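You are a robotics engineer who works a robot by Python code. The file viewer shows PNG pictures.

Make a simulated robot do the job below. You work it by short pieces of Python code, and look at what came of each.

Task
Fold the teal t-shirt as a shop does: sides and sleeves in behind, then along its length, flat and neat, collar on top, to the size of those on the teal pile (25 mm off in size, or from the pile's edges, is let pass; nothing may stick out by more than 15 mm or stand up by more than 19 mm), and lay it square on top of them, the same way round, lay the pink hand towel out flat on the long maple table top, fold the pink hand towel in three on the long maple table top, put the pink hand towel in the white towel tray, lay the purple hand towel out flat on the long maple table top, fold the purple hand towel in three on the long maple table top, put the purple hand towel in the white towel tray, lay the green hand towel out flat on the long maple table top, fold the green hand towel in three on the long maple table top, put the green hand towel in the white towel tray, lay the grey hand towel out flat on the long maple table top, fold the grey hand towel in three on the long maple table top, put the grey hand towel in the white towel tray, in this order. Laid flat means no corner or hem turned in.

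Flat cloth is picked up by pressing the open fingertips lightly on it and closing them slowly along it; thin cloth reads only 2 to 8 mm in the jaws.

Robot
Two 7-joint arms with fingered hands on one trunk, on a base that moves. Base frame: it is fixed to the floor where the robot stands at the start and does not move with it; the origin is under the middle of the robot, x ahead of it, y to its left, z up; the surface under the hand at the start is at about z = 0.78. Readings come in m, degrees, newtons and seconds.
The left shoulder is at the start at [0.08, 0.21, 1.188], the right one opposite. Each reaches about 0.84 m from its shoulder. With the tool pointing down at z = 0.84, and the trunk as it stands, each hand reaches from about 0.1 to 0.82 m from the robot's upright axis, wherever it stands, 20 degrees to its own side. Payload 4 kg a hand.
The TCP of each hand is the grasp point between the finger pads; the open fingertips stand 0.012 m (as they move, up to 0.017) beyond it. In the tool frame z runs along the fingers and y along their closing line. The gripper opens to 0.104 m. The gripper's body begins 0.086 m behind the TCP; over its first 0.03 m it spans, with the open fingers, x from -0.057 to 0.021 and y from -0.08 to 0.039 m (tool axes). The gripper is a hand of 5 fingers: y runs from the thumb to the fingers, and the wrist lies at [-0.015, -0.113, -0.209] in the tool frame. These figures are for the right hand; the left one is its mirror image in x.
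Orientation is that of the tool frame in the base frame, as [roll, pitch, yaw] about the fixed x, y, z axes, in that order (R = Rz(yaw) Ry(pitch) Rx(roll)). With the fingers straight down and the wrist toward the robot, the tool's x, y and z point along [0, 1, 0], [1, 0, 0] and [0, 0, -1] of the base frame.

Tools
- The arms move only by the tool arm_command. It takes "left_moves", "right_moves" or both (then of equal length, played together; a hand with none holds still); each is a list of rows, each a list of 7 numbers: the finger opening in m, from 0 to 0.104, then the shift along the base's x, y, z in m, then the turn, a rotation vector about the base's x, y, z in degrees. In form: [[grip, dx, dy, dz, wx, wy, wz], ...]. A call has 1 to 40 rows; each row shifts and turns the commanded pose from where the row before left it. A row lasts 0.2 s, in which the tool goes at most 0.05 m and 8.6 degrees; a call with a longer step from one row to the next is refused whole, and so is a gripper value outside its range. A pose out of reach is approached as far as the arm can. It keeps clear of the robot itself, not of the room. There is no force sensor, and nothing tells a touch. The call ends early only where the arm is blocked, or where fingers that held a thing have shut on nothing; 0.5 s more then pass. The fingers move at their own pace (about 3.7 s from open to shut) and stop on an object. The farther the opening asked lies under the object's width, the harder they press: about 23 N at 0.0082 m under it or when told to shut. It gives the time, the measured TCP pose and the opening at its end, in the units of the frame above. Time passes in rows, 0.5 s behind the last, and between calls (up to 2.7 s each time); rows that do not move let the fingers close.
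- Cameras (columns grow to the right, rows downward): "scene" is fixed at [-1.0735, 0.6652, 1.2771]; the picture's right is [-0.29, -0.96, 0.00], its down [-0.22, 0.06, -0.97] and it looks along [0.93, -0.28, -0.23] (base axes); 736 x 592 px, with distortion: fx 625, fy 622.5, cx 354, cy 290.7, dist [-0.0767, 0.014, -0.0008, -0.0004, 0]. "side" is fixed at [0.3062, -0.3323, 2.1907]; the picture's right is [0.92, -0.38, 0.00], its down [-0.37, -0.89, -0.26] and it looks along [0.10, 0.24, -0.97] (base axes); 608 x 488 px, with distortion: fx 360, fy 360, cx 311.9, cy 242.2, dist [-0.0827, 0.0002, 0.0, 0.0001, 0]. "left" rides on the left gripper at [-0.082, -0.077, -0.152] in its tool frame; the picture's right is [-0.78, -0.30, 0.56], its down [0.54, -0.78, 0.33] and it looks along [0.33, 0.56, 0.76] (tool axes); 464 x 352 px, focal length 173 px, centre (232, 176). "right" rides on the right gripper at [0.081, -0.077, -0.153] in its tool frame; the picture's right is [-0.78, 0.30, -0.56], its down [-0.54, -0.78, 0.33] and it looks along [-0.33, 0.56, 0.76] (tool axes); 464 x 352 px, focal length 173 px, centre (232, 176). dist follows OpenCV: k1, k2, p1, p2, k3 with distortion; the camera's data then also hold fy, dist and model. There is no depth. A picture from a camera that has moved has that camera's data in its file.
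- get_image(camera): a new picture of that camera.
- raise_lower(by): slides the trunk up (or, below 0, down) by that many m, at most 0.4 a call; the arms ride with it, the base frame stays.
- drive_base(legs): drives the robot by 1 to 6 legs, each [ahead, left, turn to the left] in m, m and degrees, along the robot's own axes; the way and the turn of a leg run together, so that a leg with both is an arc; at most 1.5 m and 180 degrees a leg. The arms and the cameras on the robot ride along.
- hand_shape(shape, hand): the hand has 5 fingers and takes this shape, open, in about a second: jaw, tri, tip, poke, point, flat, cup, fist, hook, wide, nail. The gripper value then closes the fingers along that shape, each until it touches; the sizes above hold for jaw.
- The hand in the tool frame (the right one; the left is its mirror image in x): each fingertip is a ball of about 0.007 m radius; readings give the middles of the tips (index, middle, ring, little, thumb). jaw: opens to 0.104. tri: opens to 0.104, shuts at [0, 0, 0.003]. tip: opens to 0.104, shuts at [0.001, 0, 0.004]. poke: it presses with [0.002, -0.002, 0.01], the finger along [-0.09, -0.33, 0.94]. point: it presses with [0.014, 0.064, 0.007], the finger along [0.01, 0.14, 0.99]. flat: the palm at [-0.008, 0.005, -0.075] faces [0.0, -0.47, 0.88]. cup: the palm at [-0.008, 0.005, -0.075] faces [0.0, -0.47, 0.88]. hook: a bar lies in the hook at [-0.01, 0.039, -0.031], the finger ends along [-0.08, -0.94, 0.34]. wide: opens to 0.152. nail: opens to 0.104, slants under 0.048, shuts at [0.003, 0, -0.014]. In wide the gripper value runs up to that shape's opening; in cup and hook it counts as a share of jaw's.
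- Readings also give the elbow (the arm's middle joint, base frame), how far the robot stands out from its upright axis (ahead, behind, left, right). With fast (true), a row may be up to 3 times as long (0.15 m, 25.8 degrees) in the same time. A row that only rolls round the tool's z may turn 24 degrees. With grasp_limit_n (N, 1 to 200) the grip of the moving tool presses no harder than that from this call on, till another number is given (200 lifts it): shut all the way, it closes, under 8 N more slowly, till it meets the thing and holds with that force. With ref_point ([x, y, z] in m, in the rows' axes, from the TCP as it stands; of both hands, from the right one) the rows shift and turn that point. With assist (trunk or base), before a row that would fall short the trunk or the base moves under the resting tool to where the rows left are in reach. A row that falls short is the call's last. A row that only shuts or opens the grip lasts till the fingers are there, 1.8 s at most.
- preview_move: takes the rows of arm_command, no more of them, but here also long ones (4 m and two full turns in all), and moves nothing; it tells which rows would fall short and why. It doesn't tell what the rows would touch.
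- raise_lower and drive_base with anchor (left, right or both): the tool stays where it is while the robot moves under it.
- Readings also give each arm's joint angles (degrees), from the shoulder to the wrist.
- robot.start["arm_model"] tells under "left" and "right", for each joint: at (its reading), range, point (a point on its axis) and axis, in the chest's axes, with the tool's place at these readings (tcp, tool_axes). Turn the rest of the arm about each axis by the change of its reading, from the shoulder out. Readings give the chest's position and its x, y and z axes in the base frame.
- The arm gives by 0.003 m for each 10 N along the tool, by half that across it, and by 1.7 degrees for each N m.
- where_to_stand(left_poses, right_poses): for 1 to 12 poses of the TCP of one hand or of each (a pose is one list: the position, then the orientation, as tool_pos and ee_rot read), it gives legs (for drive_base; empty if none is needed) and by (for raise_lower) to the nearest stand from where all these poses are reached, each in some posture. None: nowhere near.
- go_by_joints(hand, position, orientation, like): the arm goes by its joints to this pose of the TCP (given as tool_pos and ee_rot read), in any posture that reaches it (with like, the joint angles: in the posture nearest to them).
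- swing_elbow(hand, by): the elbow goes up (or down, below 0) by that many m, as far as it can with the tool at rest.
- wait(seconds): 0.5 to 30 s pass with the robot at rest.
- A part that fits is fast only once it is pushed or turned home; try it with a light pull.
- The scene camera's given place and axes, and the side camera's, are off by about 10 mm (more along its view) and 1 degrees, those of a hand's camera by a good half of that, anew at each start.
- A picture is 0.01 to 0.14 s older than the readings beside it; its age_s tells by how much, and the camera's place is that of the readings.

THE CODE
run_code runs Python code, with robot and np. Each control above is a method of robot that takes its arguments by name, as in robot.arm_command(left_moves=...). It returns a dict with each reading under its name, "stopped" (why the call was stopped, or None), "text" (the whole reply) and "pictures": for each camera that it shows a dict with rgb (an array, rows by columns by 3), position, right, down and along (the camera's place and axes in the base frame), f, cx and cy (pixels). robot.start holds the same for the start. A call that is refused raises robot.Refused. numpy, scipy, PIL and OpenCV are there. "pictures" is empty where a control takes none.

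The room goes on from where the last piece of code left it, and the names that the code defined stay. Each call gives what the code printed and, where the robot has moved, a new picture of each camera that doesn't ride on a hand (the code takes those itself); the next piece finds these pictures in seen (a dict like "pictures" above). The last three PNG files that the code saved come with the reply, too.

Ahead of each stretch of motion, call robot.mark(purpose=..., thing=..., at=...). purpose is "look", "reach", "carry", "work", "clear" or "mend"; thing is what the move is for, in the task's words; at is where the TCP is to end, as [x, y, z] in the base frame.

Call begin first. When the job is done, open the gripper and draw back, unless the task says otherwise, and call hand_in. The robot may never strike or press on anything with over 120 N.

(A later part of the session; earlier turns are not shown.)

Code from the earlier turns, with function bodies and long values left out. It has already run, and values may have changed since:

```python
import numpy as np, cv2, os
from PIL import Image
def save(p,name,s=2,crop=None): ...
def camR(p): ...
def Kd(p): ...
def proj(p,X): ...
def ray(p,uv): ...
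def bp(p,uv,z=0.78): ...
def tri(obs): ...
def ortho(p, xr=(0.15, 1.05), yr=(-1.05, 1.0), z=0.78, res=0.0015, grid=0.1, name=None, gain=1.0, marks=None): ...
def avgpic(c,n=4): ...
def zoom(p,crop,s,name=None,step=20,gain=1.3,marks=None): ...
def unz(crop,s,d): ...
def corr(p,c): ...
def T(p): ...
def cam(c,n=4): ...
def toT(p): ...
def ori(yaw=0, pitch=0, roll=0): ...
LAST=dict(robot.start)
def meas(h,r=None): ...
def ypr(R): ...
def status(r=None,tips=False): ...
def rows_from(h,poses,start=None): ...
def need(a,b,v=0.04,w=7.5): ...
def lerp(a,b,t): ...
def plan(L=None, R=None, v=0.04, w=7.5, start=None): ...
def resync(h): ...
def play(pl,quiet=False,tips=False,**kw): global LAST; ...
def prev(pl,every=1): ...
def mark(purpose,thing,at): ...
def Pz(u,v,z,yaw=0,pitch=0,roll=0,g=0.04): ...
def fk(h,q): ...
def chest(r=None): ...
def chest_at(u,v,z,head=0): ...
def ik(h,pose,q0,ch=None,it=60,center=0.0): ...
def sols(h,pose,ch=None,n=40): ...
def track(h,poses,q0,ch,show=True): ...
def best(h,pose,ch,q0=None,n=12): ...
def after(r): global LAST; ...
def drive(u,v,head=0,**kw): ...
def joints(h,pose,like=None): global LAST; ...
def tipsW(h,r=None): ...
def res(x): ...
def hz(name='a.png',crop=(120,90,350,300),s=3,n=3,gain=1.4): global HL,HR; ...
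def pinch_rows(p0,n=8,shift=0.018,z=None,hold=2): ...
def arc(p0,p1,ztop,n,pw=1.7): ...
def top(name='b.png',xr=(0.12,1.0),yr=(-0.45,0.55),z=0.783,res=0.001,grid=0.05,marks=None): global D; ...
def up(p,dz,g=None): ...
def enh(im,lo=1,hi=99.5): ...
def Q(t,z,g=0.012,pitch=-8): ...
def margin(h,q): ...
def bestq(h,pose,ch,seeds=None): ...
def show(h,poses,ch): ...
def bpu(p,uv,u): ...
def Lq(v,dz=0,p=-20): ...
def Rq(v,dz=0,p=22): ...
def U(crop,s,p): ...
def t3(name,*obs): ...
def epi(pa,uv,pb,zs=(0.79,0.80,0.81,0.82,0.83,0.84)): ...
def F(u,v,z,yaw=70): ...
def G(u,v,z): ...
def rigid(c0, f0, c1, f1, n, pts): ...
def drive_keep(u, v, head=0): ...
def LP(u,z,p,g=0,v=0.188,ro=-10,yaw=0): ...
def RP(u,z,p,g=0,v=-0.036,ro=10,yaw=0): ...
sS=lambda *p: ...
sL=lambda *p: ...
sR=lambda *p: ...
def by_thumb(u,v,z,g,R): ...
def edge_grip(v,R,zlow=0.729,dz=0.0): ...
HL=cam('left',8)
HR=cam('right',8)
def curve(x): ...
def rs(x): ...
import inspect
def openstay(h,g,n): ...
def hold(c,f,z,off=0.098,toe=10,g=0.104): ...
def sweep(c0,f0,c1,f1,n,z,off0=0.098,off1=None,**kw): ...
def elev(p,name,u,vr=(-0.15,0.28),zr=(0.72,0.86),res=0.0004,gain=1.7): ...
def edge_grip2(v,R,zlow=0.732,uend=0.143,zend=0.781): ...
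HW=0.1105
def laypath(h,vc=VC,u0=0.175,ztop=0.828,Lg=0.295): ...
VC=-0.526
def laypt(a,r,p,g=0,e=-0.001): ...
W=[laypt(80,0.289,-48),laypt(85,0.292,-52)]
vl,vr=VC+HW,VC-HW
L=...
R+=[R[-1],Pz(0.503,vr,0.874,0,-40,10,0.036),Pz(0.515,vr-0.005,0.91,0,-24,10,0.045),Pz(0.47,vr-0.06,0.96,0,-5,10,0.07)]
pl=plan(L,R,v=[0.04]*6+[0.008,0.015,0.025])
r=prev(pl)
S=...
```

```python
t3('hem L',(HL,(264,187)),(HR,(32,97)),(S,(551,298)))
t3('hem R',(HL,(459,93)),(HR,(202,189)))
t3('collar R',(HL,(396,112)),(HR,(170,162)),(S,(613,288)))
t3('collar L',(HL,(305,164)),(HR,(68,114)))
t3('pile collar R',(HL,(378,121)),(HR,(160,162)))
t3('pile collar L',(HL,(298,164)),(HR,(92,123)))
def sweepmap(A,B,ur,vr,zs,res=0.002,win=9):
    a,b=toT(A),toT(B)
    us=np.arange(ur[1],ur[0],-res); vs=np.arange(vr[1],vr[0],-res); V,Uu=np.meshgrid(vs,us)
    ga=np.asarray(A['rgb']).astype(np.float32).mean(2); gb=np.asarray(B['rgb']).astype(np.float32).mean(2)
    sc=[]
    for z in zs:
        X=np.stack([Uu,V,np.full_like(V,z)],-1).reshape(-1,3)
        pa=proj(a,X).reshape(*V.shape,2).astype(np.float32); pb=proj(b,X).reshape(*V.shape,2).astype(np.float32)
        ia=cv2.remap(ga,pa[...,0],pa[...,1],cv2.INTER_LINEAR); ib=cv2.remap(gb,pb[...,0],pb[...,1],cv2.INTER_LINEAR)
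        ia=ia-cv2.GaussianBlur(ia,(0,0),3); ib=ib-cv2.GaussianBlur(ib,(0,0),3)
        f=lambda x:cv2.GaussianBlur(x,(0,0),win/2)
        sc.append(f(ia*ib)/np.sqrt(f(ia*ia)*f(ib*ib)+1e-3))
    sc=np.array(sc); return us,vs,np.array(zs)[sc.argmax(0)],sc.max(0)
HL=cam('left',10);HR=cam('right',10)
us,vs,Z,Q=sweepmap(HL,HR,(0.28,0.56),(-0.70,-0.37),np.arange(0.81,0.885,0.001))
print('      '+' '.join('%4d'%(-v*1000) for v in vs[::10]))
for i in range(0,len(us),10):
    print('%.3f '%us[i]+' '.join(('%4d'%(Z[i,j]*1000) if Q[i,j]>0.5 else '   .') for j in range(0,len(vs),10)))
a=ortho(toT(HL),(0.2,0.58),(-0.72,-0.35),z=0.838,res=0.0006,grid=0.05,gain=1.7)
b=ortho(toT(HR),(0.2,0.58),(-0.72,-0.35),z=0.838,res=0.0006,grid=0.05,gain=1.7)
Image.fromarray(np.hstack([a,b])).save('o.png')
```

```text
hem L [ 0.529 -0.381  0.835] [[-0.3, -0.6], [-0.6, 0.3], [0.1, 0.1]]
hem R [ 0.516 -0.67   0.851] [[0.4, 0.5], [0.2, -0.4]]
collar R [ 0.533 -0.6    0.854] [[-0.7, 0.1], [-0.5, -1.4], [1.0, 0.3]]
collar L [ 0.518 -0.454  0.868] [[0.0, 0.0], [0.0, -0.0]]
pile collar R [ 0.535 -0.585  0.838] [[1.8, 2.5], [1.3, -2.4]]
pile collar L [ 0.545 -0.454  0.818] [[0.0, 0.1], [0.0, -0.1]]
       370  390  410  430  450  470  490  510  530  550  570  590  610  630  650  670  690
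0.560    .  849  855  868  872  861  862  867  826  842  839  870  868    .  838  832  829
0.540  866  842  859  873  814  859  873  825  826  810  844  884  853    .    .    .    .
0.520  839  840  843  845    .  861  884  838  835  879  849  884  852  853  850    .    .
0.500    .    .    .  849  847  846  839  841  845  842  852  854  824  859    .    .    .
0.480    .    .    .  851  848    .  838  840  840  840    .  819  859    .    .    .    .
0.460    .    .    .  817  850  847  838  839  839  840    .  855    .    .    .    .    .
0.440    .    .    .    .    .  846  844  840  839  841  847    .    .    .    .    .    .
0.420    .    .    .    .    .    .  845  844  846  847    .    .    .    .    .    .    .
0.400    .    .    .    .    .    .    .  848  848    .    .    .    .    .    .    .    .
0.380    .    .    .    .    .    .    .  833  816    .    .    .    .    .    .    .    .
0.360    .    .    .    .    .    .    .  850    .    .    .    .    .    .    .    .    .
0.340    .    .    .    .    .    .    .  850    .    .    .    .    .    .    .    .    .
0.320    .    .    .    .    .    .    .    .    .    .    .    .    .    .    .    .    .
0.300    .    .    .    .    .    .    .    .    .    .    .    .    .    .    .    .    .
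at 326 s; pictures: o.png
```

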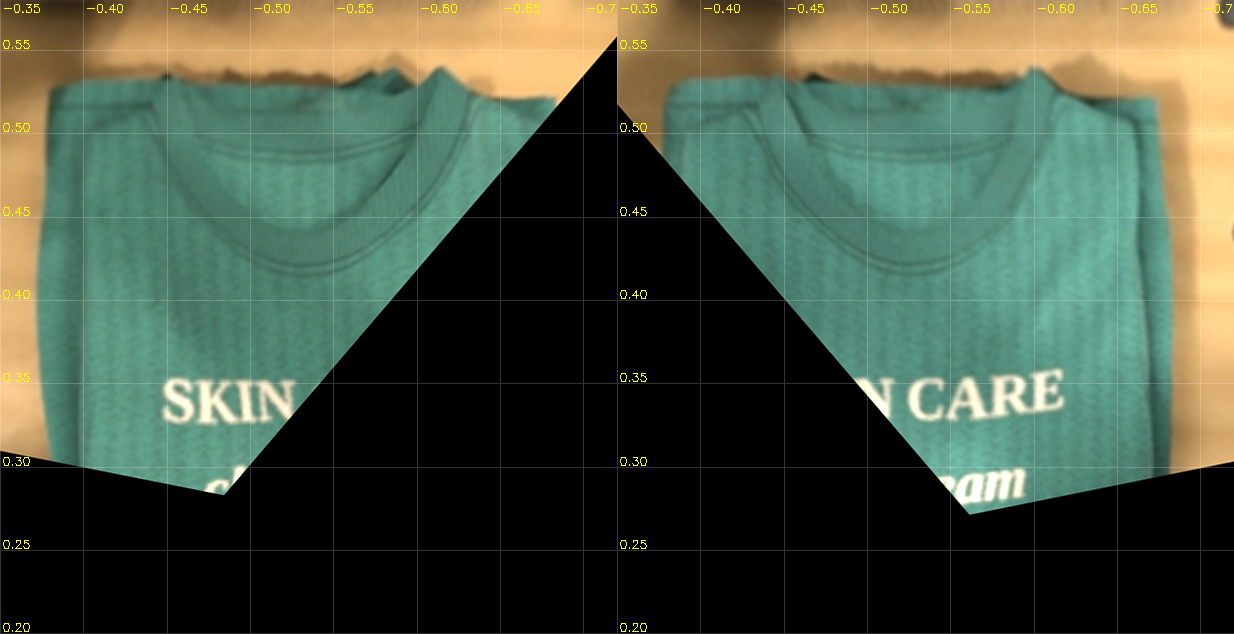

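```python
S=cam('scene',10)
def elevv(p,name,v,ur=(0.15,0.58),zr=(0.77,0.89),res=0.0004,gain=2.2):
    q=toT(p)
    us=np.arange(ur[1],ur[0],-res); zs=np.arange(zr[1],zr[0],-res)
    Uu,Z=np.meshgrid(us,zs); X=np.stack([Uu,np.full_like(Uu,v),Z],-1).reshape(-1,3)
    uv=proj(q,X).reshape(len(zs),len(us),2).astype(np.float32)
    im=cv2.remap(np.asarray(p['rgb']).astype(np.float32),uv[...,0],uv[...,1],cv2.INTER_CUBIC)
    im=np.clip(im*gain,0,255).astype(np.uint8)
    for z in np.arange(np.ceil(zr[0]*50)/50,zr[1],0.02):
        r=int((zr[1]-z)/res); cv2.line(im,(0,r),(im.shape[1],r),(255,255,0),1); cv2.putText(im,'%.2f'%z,(2,r-2),0,0.4,(255,255,0),1)
    for u in np.arange(np.ceil(ur[0]*20)/20,ur[1],0.05):
        c=int((ur[1]-u)/res); cv2.line(im,(c,0),(c,10),(255,255,0),1); cv2.putText(im,'%.2f'%u,(c+2,20),0,0.4,(255,255,0),1)
    if name: Image.fromarray(im).save(name)
    return im
Image.fromarray(np.vstack([elevv(S,None,-0.377),elevv(S,None,-0.392)])).save('a.png')
elev(S,'b.png',0.195,vr=(-0.73,-0.35),zr=(0.77,0.89),gain=2.2);
```

```text
at 326 s; pictures: a.png, b.png
```

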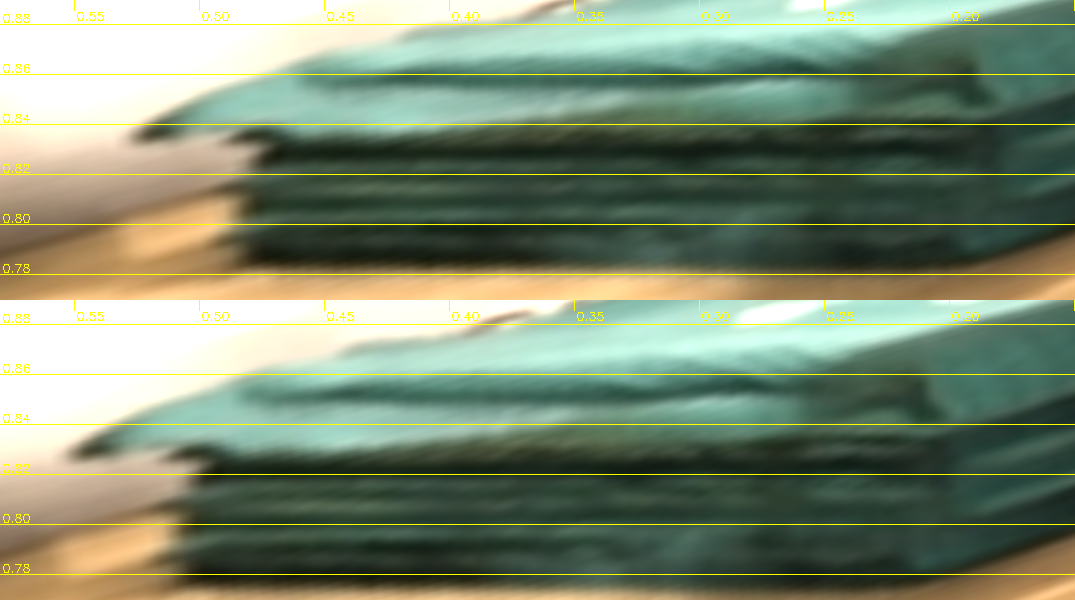

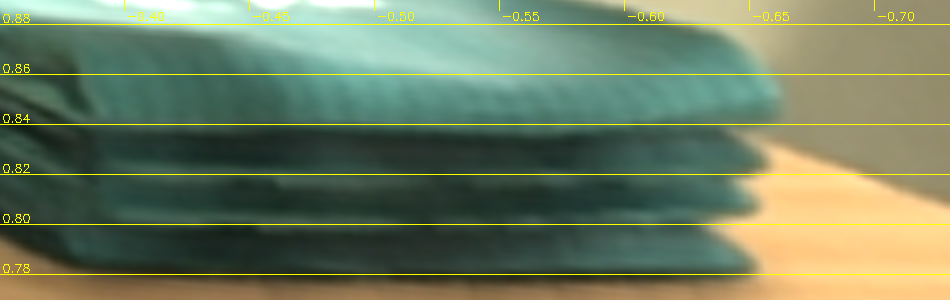

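```python
HL0,HR0=HL,HR
def SL(u,v,z,g=0.104): return Pz(u,v,z,3,1.5,0,g)
def SR(u,v,z,g=0.104): return Pz(u,v,z,-3,1.5,0,g)
mark('mend','teal t-shirt',(0.41,-0.671,0.846))
pl=plan([SL(0.415,-0.35,0.875),SL(0.41,-0.354,0.846)],[SR(0.415,-0.706,0.875),SR(0.41,-0.702,0.846)],v=[0.02,0.01])
r=prev(pl)
if 'every row' in r['text']:
    play(pl,tips=True)
    hz('h.png',(150,100,400,340),2.8)
    S=cam('scene',4); zoom(S,(540,240,736,360),6,'s.png',gain=1.8)
```

```text
9 rows, every 1 : every row is in reach
left fingertips at the last pose, as now bent (base frame): [[0.428, -0.386, 0.843], [0.428, -0.369, 0.843], [0.428, -0.352, 0.847], [0.43, -0.337, 0.86], [0.343, -0.379, 0.841]]
right fingertips at the last pose, as now bent (base frame): [[0.406, -0.725, 0.843], [0.405, -0.742, 0.843], [0.403, -0.759, 0.847], [0.403, -0.774, 0.86], [0.322, -0.721, 0.842]]
left pos [ 0.4097 -0.3543  0.8451] err mm [-0.3 -0.3 -0.9] ypr [3.  1.3 0. ] w 0.099 q [59, 62, -106, 114, 22, -71, 69] elb [ 0.15 -0.08  1.05]
   tips [[-0.0064, 0.0585, 0.0031], [0.0104, 0.0587, 0.0035], [0.0264, 0.0604, 0.0001], [0.043, 0.0572, -0.0191], [-0.0001, -0.0587, 0.0021]] low z [0.8363 0.8359 0.8394 0.8585 0.8347]
right pos [ 0.4099 -0.7019  0.8461] err mm [-0.1  0.1  0.1] ypr [-3.2  1.6  0.1] w 0.0987 q [59, 63, -107, 114, 22, -71, 70] elb [ 0.15 -0.98  1.06]
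   tips [[0.0056, 0.0578, 0.0032], [-0.0114, 0.0576, 0.0041], [-0.028, 0.0593, 0.0], [-0.0434, 0.0573, -0.0192], [0.0003, -0.06, 0.0011]] low z [0.8375 0.8366 0.8407 0.8598 0.8363]
t 328.1 base [-0.0802, -0.524, -3.5] chest z 1.1887 stopped None
at 328 s; pictures: scene, side, h.png, s.png
```

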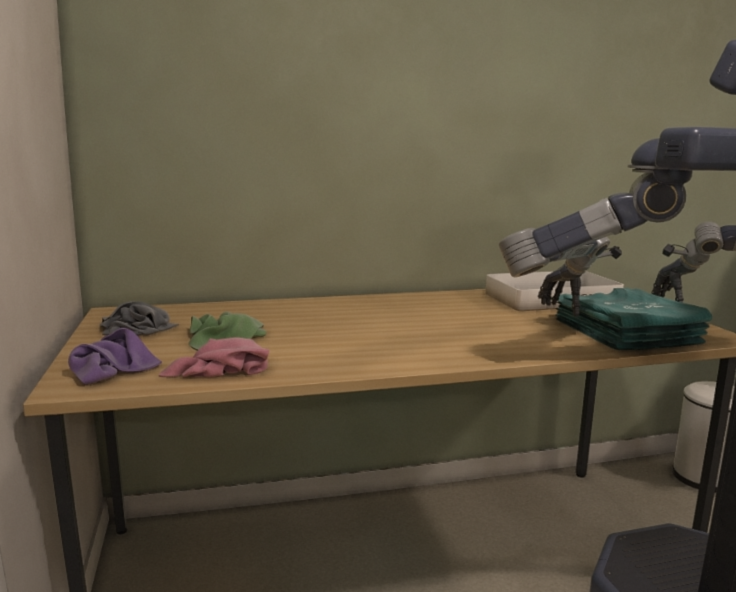

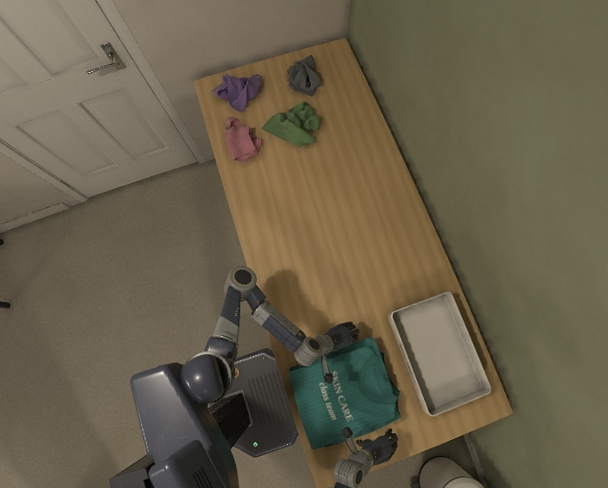

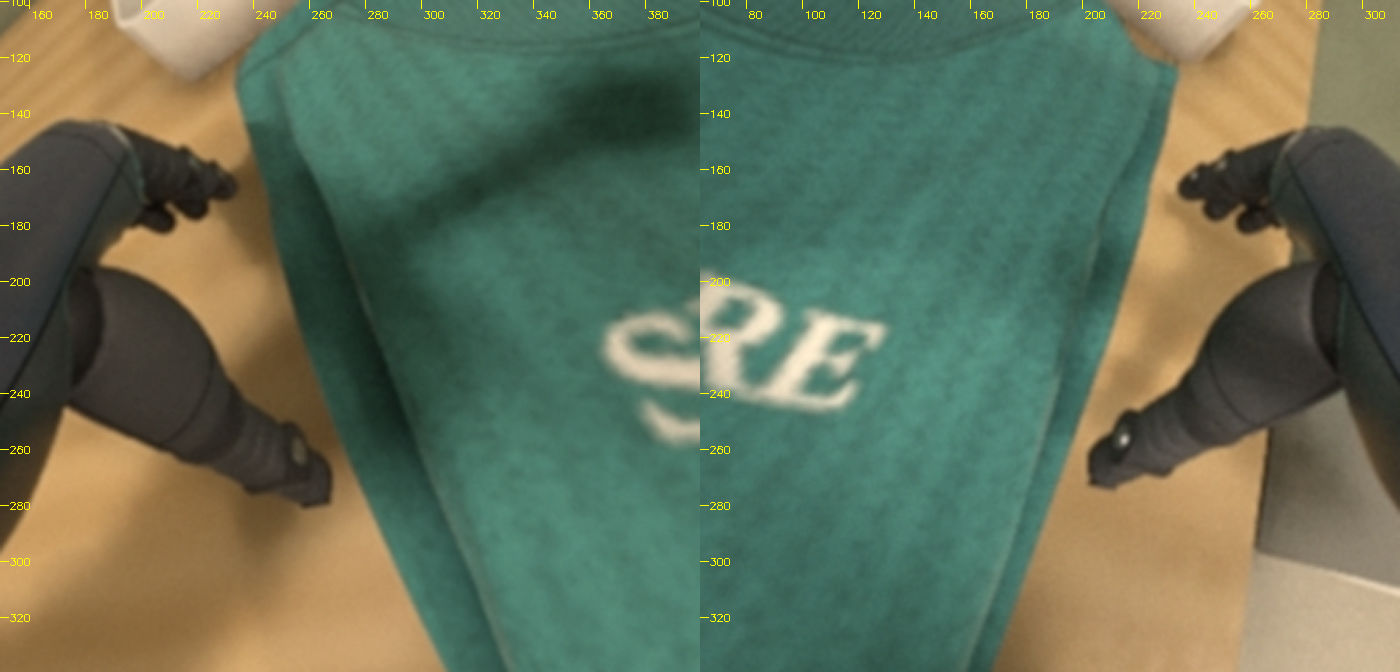

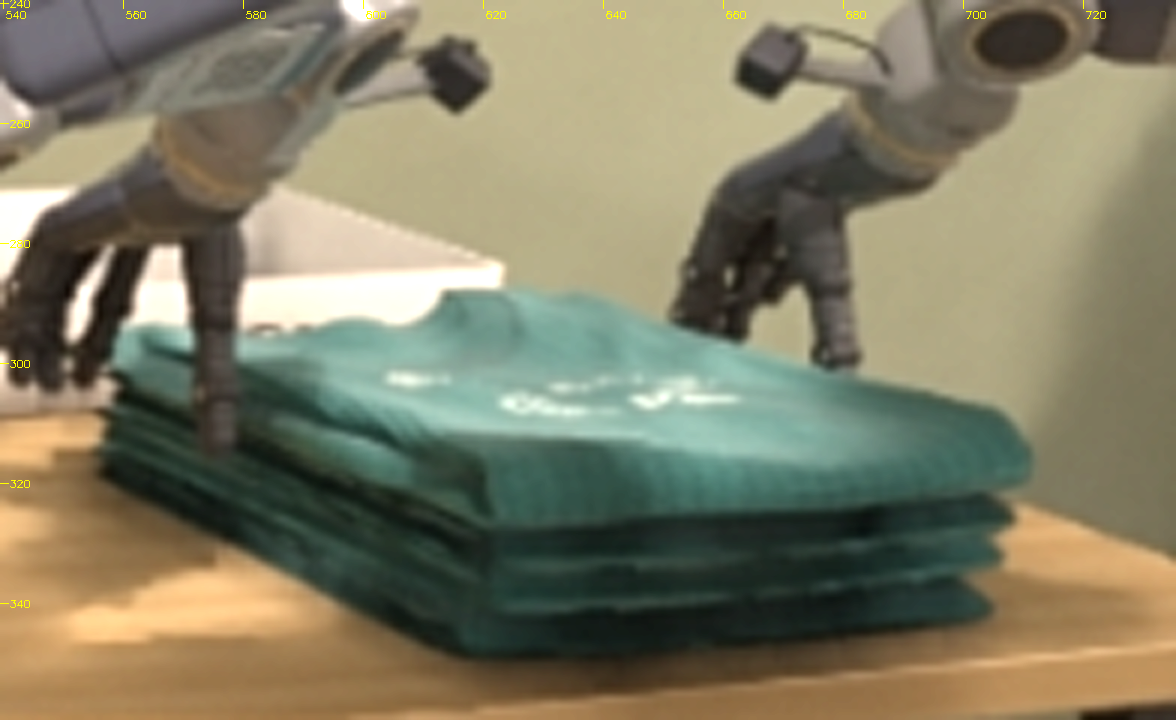

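```python
def tealmask(p):
    im=cv2.GaussianBlur(np.asarray(p['rgb']).astype(np.float32),(0,0),0.6)
    return (im[...,1]-im[...,0])/(im.sum(2)+10)
def edgev(p,u,z,v0,v1,thr=0.02,mask=tealmask):
    q=toT(p); vs=np.linspace(v0,v1,300); X=np.stack([np.full_like(vs,u),vs,np.full_like(vs,z)],1)
    uv=proj(q,X).astype(np.float32); m=cv2.remap(mask(p),uv[None,:,0],uv[None,:,1],cv2.INTER_LINEAR,borderValue=-1)[0]
    k=np.where(m<thr)[0]
    return vs[k[0]] if len(k) else np.nan
D=cam('side',8)
for nm,A,B,v0,v1 in(('L',HL0,HL,-0.41,-0.34),('R',HR0,HR,-0.65,-0.72)):
    for u in (0.31,0.35,0.39,0.43,0.47,0.50):
        zs=np.array([0.82,0.85]); a=[edgev(A,u,z,v0,v1) for z in zs]; b=[edgev(B,u,z,v0,v1) for z in zs]
        d=np.array(a)-np.array(b); t=d[0]/(d[0]-d[1]); print(nm,u,'z %.4f v %.4f'%(zs[0]+t*0.03,a[0]+t*(a[1]-a[0])),'overhead %.4f'%edgev(D,u,0.835,v0,v1))
```

```text
L 0.31 z 0.8535 v -0.3817 overhead -0.3857
L 0.35 z 0.8518 v -0.3760 overhead -0.3831
L 0.39 z 0.8477 v -0.3730 overhead -0.3826
L 0.43 z 0.8449 v -0.3739 overhead -0.3789
L 0.47 z 0.8454 v -0.3779 overhead -0.3798
L 0.5 z 0.8446 v -0.3788 overhead -0.3789
R 0.31 z 0.8500 v -0.6797 overhead -0.6882
R 0.35 z 0.8476 v -0.6815 overhead -0.6896
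R 0.39 z 0.8476 v -0.6822 overhead -0.6903
R 0.43 z 0.8455 v -0.6815 overhead -0.6893
R 0.47 z 0.8493 v -0.6761 overhead -0.6851
R 0.5 z 0.8480 v -0.6737 overhead -0.6825
at 328 s; pictures: none, as the robot has not moved
```

```python
def tipsT(h,r=None):
    r=r or LAST; p,R=meas(h,r); return np.array(r[h+'_fingertips'])@R.T+p
tp=tipsT('left'); print(np.round(tp,4))
S=cam('scene',10)
mk=list(proj(toT(S),tp-[0,0,0.007]))+list(proj(toT(S),np.array([[u,-0.375,0.84] for u in (0.3,0.35,0.4,0.45,0.5)])))
print(np.round(mk,1))
zoom(S,(530,280,630,340),12,'s.png',gain=2.4,step=10,marks=mk);
```

```text
[[ 0.4685 -0.3576  0.8433]
 [ 0.4678 -0.3409  0.8429]
 [ 0.4686 -0.3248  0.8464]
 [ 0.4641 -0.3084  0.8655]
 [ 0.3511 -0.3575  0.8417]]
[[554.6 303.1]
 [549.5 303.6]
 [544.5 302.7]
 [540.7 296.9]
 [576.9 314.1]
 [593.4 316.7]
 [582.9 311.9]
 [572.9 307.4]
 [563.4 303.1]
 [554.4 299. ]]
at 328 s; pictures: s.png
```

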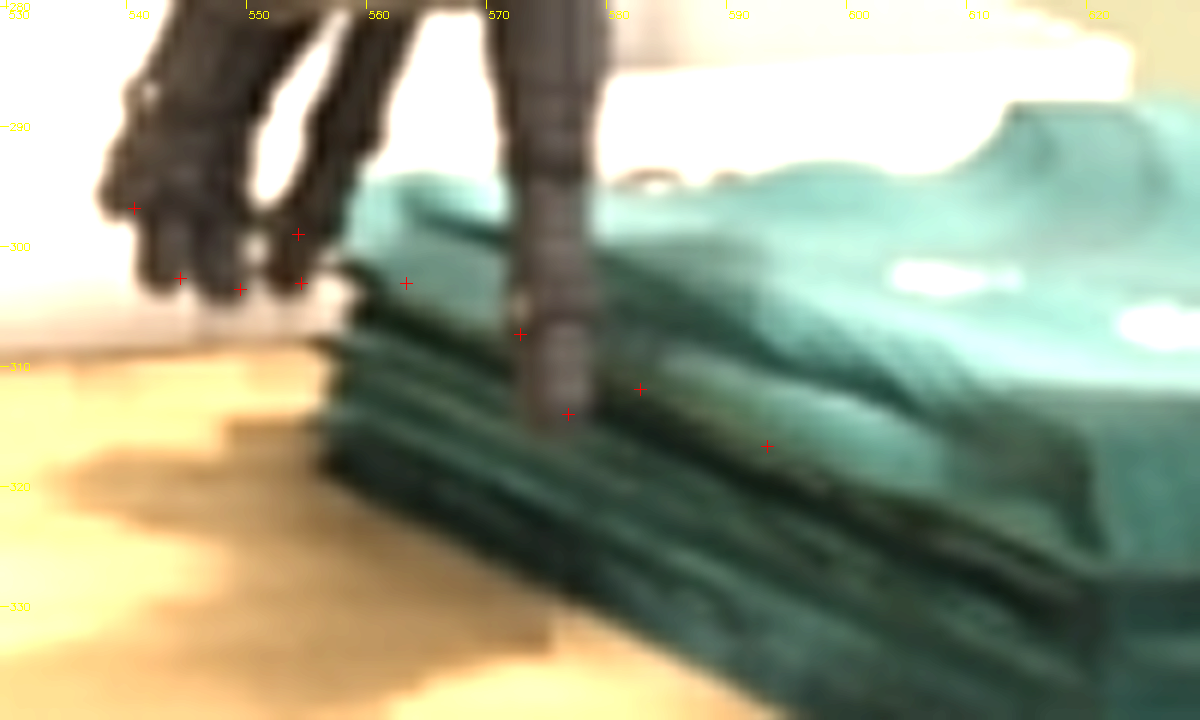

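```python
L=[SL(0.41,-0.365,0.849),SL(0.41,-0.378,0.8515),SL(0.41,-0.393,0.852)]
R=[SR(0.41,-0.692,0.849),SR(0.41,-0.681,0.8515),SR(0.41,-0.669,0.852)]
play(plan(L,R,v=[0.006,0.0035,0.004]),tips=True)
hz('h.png',(150,100,400,340),2.8)
S=cam('scene',4); zoom(S,(540,240,736,360),6,'s.png',gain=1.8)
for nm,B,v0,v1 in(('L',HL,-0.41,-0.34),('R',HR,-0.65,-0.72)):
    print(nm,[(u,round(edgev(B,u,0.845,v0,v1),4)) for u in (0.31,0.35,0.39,0.43,0.47,0.50)])
```

```text
left pos [ 0.4096 -0.3927  0.8517] err mm [-0.4  0.3 -0.3] ypr [3.  1.3 0.1] w 0.1036 q [51, 60, -104, 113, 21, -78, 73] elb [ 0.18 -0.1   1.05]
   tips [[-0.0058, 0.0572, 0.0029], [0.0104, 0.0587, 0.0035], [0.0264, 0.0604, 0.0001], [0.043, 0.0572, -0.0191], [0.0001, -0.0599, 0.0017]] low z [0.8431 0.8426 0.846  0.8652 0.8416]
right pos [ 0.41   -0.6699  0.8522] err mm [ 0.  -0.9  0.2] ypr [-3.1  1.6  0.1] w 0.0987 q [51, 61, -104, 114, 21, -77, 74] elb [ 0.18 -0.96  1.05]
   tips [[0.0056, 0.0578, 0.0032], [-0.0114, 0.0576, 0.0041], [-0.028, 0.0593, 0.0], [-0.0434, 0.0573, -0.0192], [0.0003, -0.06, 0.0011]] low z [0.8436 0.8427 0.8468 0.8659 0.8424]
t 330.6 base [-0.0802, -0.524, -3.5] chest z 1.1897 stopped None
L [(0.31, np.float64(-0.3842)), (0.35, np.float64(-0.3934)), (0.39, np.float64(-0.3906)), (0.43, np.float64(-0.3866)), (0.47, np.float64(-0.3941)), (0.5, np.float64(-0.3873))]
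R [(0.31, np.float64(-0.6769)), (0.35, np.float64(-0.6758)), (0.39, np.float64(-0.6718)), (0.43, np.float64(-0.6758)), (0.47, np.float64(-0.6715)), (0.5, np.float64(-0.6708))]
at 331 s; pictures: scene, side, h.png, s.png
```

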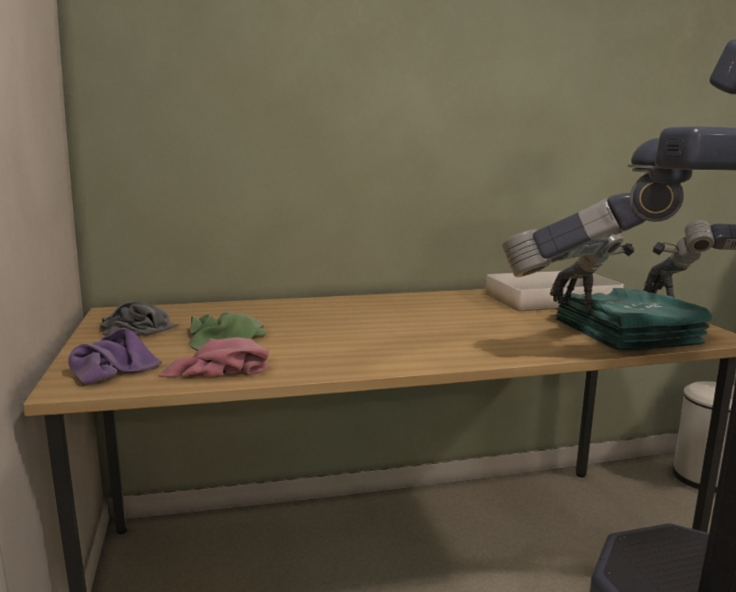

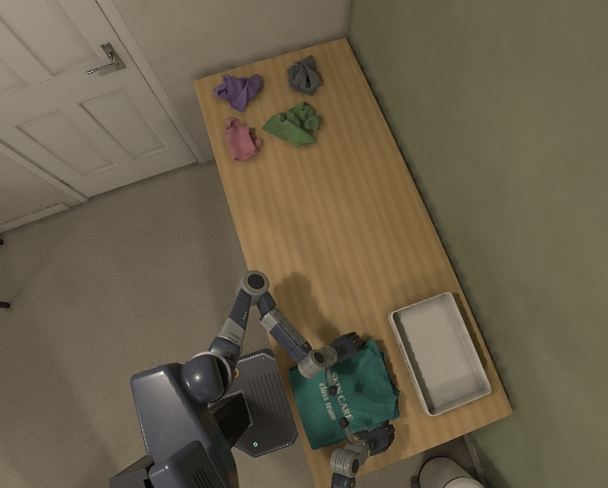

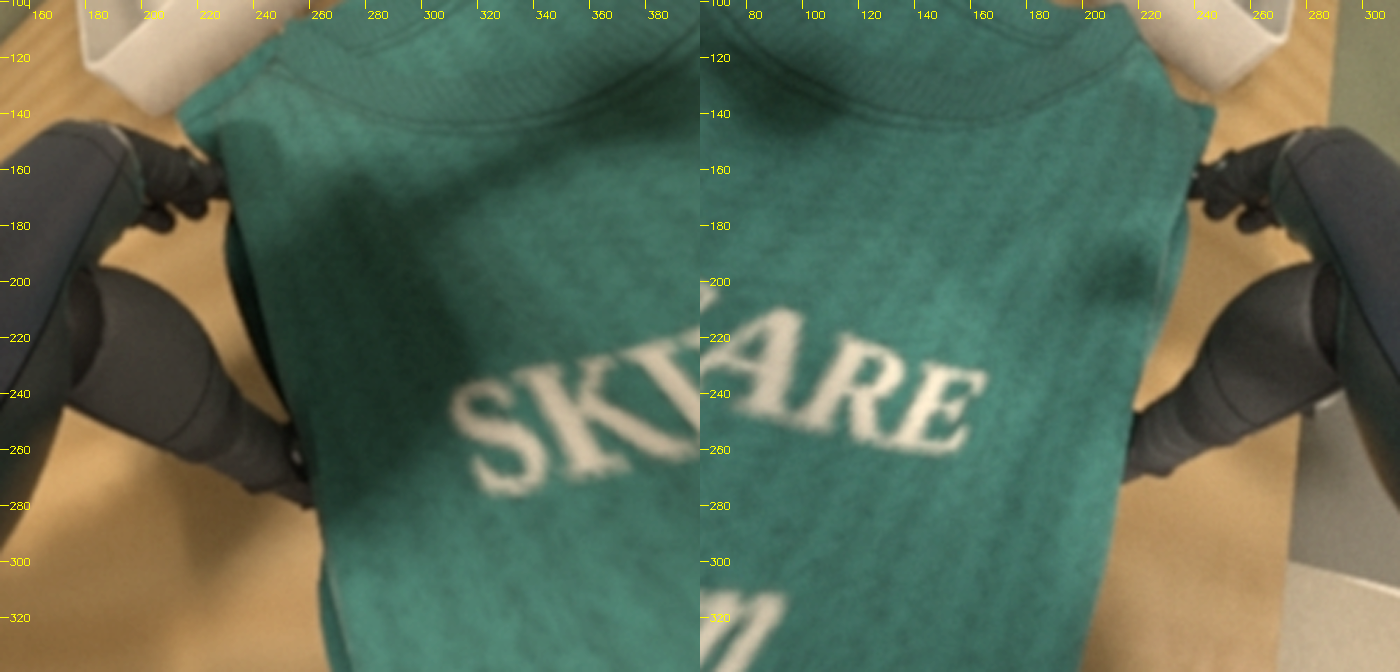

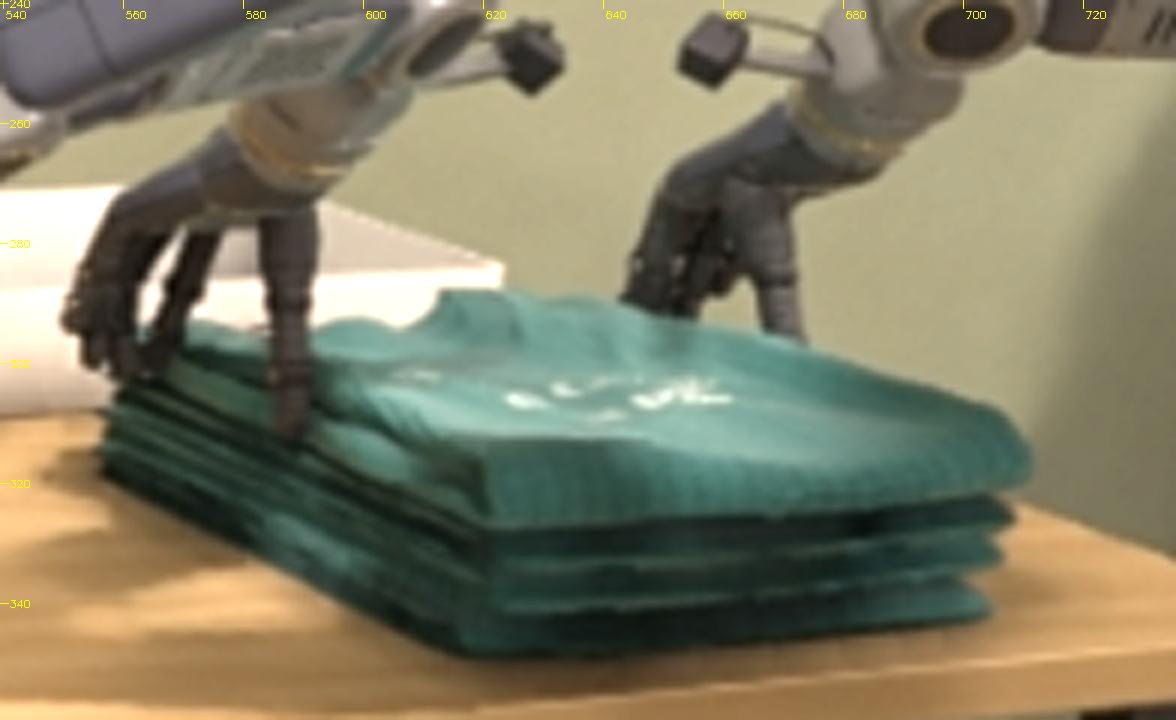

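```python
L=[SL(0.41,-0.394,0.856),SL(0.41,-0.385,0.862),SL(0.39,-0.35,0.90)]
R=[SR(0.41,-0.668,0.856),SR(0.41,-0.677,0.862),SR(0.39,-0.71,0.90)]
play(plan(L,R,v=[0.004,0.006,0.02]))
hz('h.png',(200,60,464,340),2.6)
S=cam('scene',4); zoom(S,(540,240,736,360),6,'s.png',gain=1.8)
top('t.png',(0.14,0.64),(-0.76,-0.3),0.845,0.0006)
for nm,B,v0,v1 in(('L',HL,-0.41,-0.34),('R',HR,-0.65,-0.72)):
    print(nm,[(u,float(round(edgev(B,u,0.845,v0,v1),4))) for u in (0.27,0.31,0.35,0.39,0.43,0.47,0.50)])
```

```text
left pos [ 0.3894 -0.35    0.9   ] err mm [-0.6 -0.   0. ] ypr [2.9 1.4 0.1] w 0.1036 q [61, 67, -100, 122, 30, -79, 68] elb [ 0.15 -0.07  1.07]
right pos [ 0.3892 -0.7103  0.9004] err mm [-0.8 -0.3  0.4] ypr [-3.2  1.7  0.1] w 0.0987 q [61, 68, -100, 123, 30, -78, 69] elb [ 0.15 -0.99  1.08]
t 332.4 base [-0.0803, -0.524, -3.5] chest z 1.1893 stopped None
L [(0.27, -0.3857), (0.31, -0.3835), (0.35, -0.3854), (0.39, -0.3768), (0.43, -0.3768), (0.47, -0.3817), (0.5, -0.3793)]
R [(0.27, -0.6788), (0.31, -0.6802), (0.35, -0.6779), (0.39, -0.6816), (0.43, -0.6807), (0.47, -0.6713), (0.5, -0.6736)]
at 332 s; pictures: scene, side, h.png, s.png, t.png
```

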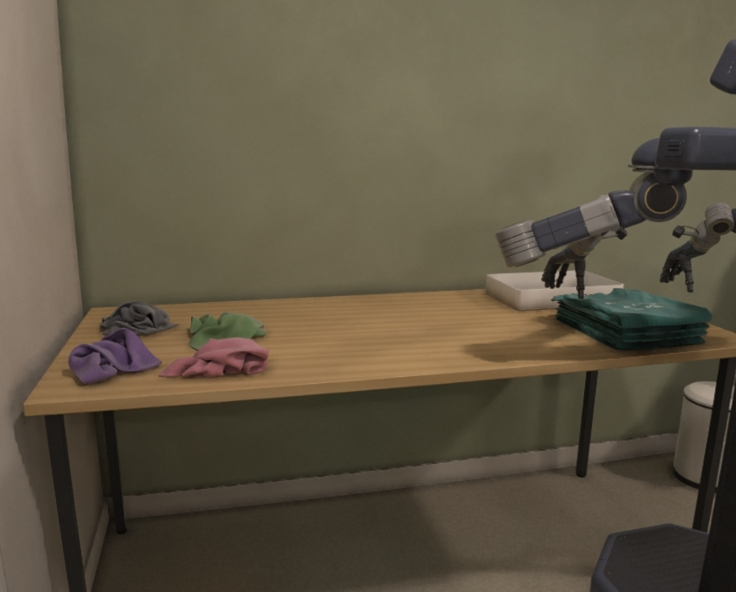

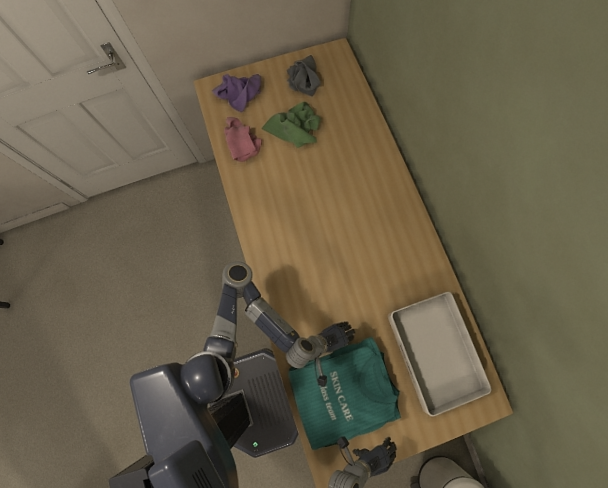

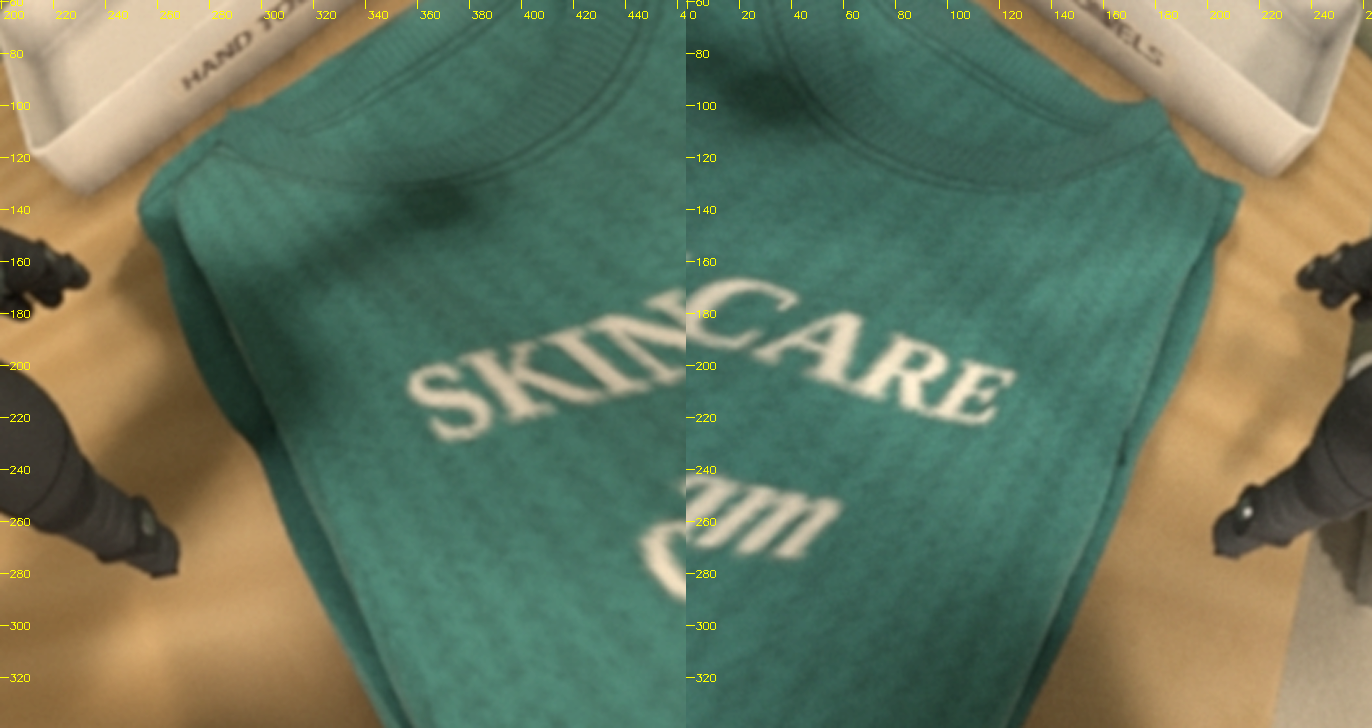

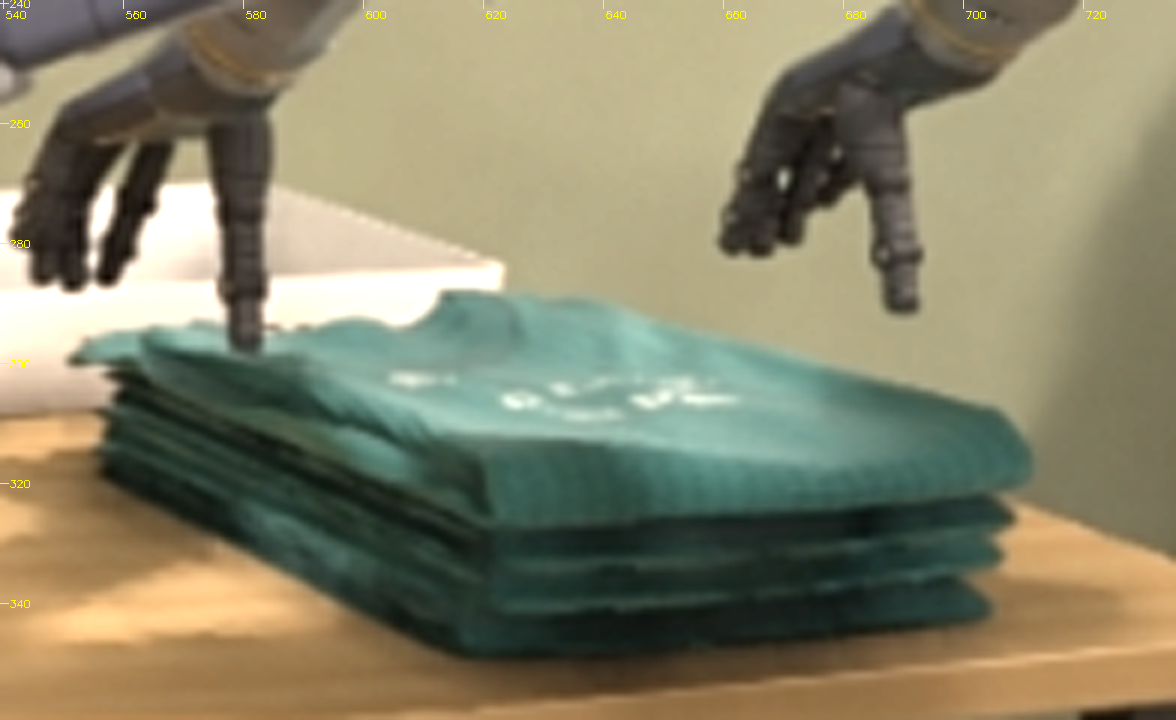

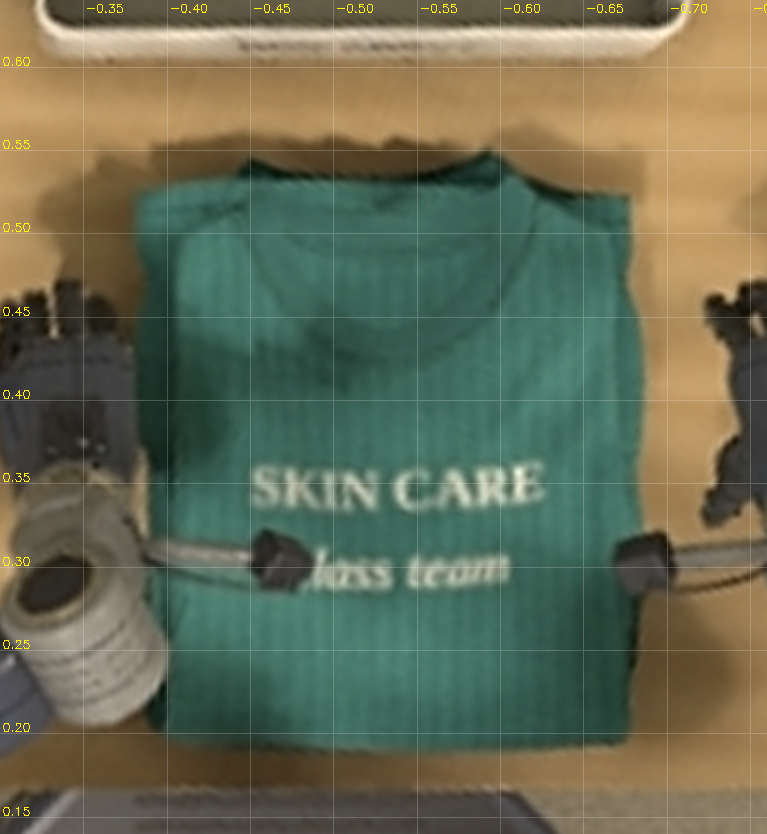

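```python
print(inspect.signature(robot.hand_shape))
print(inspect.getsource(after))
r=robot.hand_shape(shape='flat',hand='left'); after(r); status(r,True)
print(r['text'][:900])
FT=np.array(r['left_fingertips'])
ch=chest()
for yaw in(-90,-75):
  for u in (0.37,0.43,0.50):
    Rm=ori(yaw,0,0); p=np.array([u,-0.385,0.848])-Rm@FT[1]
    m,q,pts=bestq('left',(p,Rm,0.1),ch); print(yaw,u,np.round(p,3),round(m),np.round(q).astype(int),np.round(pts[3],2))
```

```text
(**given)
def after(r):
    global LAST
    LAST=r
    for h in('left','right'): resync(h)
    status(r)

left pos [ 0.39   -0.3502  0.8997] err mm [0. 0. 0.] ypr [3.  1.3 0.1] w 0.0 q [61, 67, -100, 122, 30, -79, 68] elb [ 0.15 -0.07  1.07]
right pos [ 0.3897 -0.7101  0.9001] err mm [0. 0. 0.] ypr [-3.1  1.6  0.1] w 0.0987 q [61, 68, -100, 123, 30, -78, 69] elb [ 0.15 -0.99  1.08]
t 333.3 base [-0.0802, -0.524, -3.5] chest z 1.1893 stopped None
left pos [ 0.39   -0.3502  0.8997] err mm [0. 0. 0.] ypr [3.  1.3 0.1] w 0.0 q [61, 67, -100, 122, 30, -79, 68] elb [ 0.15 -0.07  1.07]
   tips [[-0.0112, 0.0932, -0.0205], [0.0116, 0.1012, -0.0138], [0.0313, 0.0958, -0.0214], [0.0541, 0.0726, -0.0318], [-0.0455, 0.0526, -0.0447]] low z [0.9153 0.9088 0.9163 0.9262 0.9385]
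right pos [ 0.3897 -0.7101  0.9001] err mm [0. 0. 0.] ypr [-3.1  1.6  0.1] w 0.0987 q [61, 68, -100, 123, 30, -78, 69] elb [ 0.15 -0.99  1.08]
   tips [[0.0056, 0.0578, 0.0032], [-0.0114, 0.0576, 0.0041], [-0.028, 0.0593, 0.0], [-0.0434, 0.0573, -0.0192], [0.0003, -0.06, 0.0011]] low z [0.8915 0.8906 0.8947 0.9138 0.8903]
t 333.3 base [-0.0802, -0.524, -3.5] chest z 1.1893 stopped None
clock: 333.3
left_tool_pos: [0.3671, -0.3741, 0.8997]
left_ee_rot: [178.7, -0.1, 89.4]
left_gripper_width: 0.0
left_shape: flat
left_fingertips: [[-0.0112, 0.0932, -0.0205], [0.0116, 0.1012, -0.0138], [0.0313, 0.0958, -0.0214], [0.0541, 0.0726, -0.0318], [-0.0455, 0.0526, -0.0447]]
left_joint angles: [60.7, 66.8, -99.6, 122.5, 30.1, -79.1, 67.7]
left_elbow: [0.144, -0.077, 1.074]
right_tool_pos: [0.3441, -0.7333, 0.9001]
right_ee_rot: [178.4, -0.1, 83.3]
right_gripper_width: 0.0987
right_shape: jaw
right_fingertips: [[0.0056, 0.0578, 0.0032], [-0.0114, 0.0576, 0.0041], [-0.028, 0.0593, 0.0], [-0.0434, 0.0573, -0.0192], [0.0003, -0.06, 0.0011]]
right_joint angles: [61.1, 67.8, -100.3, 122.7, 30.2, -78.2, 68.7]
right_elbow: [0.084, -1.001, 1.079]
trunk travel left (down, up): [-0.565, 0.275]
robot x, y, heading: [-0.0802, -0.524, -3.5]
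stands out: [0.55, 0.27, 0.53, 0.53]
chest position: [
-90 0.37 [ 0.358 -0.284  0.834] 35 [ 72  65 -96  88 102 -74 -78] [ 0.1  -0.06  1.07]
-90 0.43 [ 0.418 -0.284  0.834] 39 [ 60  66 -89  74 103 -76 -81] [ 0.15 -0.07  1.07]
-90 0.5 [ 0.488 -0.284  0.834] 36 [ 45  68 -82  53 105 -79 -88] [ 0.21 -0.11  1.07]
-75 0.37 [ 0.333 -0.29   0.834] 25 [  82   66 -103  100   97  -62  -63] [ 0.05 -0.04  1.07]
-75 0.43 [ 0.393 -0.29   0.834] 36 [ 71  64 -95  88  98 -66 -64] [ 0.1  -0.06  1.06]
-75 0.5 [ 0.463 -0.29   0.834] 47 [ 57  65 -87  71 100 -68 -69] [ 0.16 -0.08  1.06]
at 333 s; pictures: scene, side
```

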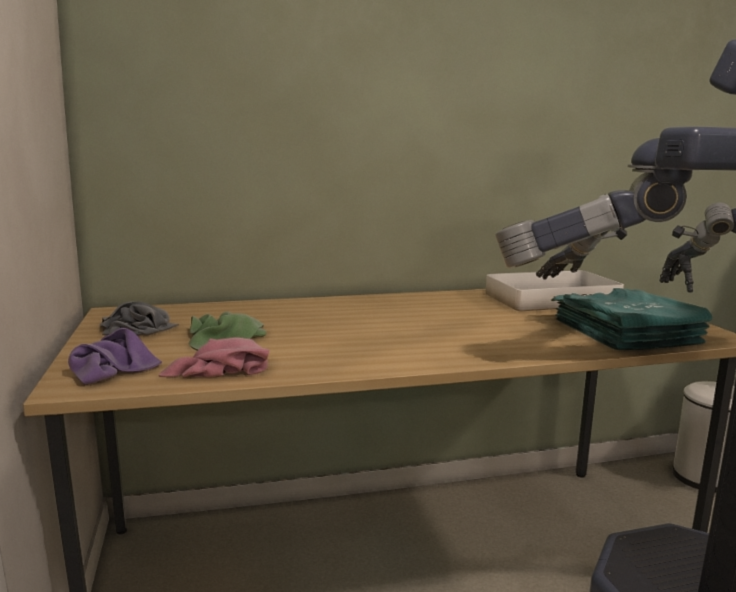

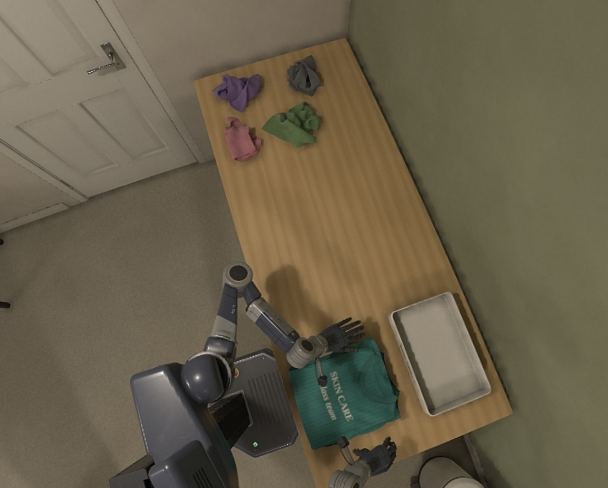

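```python
def FP(h,u,v,z,pitch=18,yaw=None):
    sg=1 if h=='left' else -1
    Rm=ori(-90*sg if yaw is None else yaw,pitch,0); t=FT[1]*np.array([sg,1,1])
    return (np.array([u,v,z])-Rm@t,Rm,0.104)
L=[FP('left',0.42,-0.365,0.90),FP('left',0.41,-0.383,0.862),FP('left',0.41,-0.386,0.848)]
pl=plan(L,None,v=[0.03,0.015,0.005],w=8.4)
r=prev(pl)
if 'every row' in r['text']:
    mark('mend','teal t-shirt',FP('left',0.41,-0.42,0.848)[0])
    play(pl,tips=True); print(np.round(tipsT('left'),4))
    HL=cam('left',4); zoom(HL,(120,40,360,240),4.5,'h.png',gain=1.6)
    S=cam('scene',4); zoom(S,(500,250,660,350),7,'s.png',gain=1.8)
```

```text
18 rows, every 1 : every row is in reach
left fingertips at the last pose, as now bent (base frame): [[0.362, -0.4, 0.851], [0.383, -0.411, 0.848], [0.405, -0.405, 0.854], [0.428, -0.38, 0.856], [0.33, -0.352, 0.862]]
left pos [ 0.3979 -0.2942  0.8026] err mm [-0.5 -0.1 -1. ] ypr [-90.   18.4  -0.2] w 0.0 q [64, 62, -97, 65, 124, -75, -101] elb [ 0.13 -0.07  1.05]
   tips [[-0.0114, 0.0923, -0.0213], [0.0113, 0.1057, -0.0189], [0.0322, 0.0976, -0.0241], [0.0549, 0.074, -0.034], [-0.0408, 0.0559, -0.0473]] low z [0.845  0.8469 0.8492 0.851  0.8583]
right pos [ 0.3899 -0.7106  0.9   ] err mm [ 0.2 -0.5 -0.1] ypr [-3.1  1.6  0.1] w 0.0987 q [61, 68, -100, 123, 30, -78, 69] elb [ 0.15 -0.99  1.08]
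   tips [[0.0056, 0.0578, 0.0032], [-0.0114, 0.0576, 0.0041], [-0.028, 0.0593, 0.0], [-0.0434, 0.0573, -0.0192], [0.0003, -0.06, 0.0011]] low z [0.8914 0.8905 0.8946 0.9137 0.8902]
t 337.4 base [-0.0802, -0.524, -3.5] chest z 1.1894 stopped None
[[ 0.3865 -0.375   0.852 ]
 [ 0.4092 -0.3885  0.8539]
 [ 0.4301 -0.3792  0.8562]
 [ 0.4529 -0.3537  0.858 ]
 [ 0.3572 -0.3322  0.8653]]
at 337 s; pictures: scene, side, h.png, s.png
```

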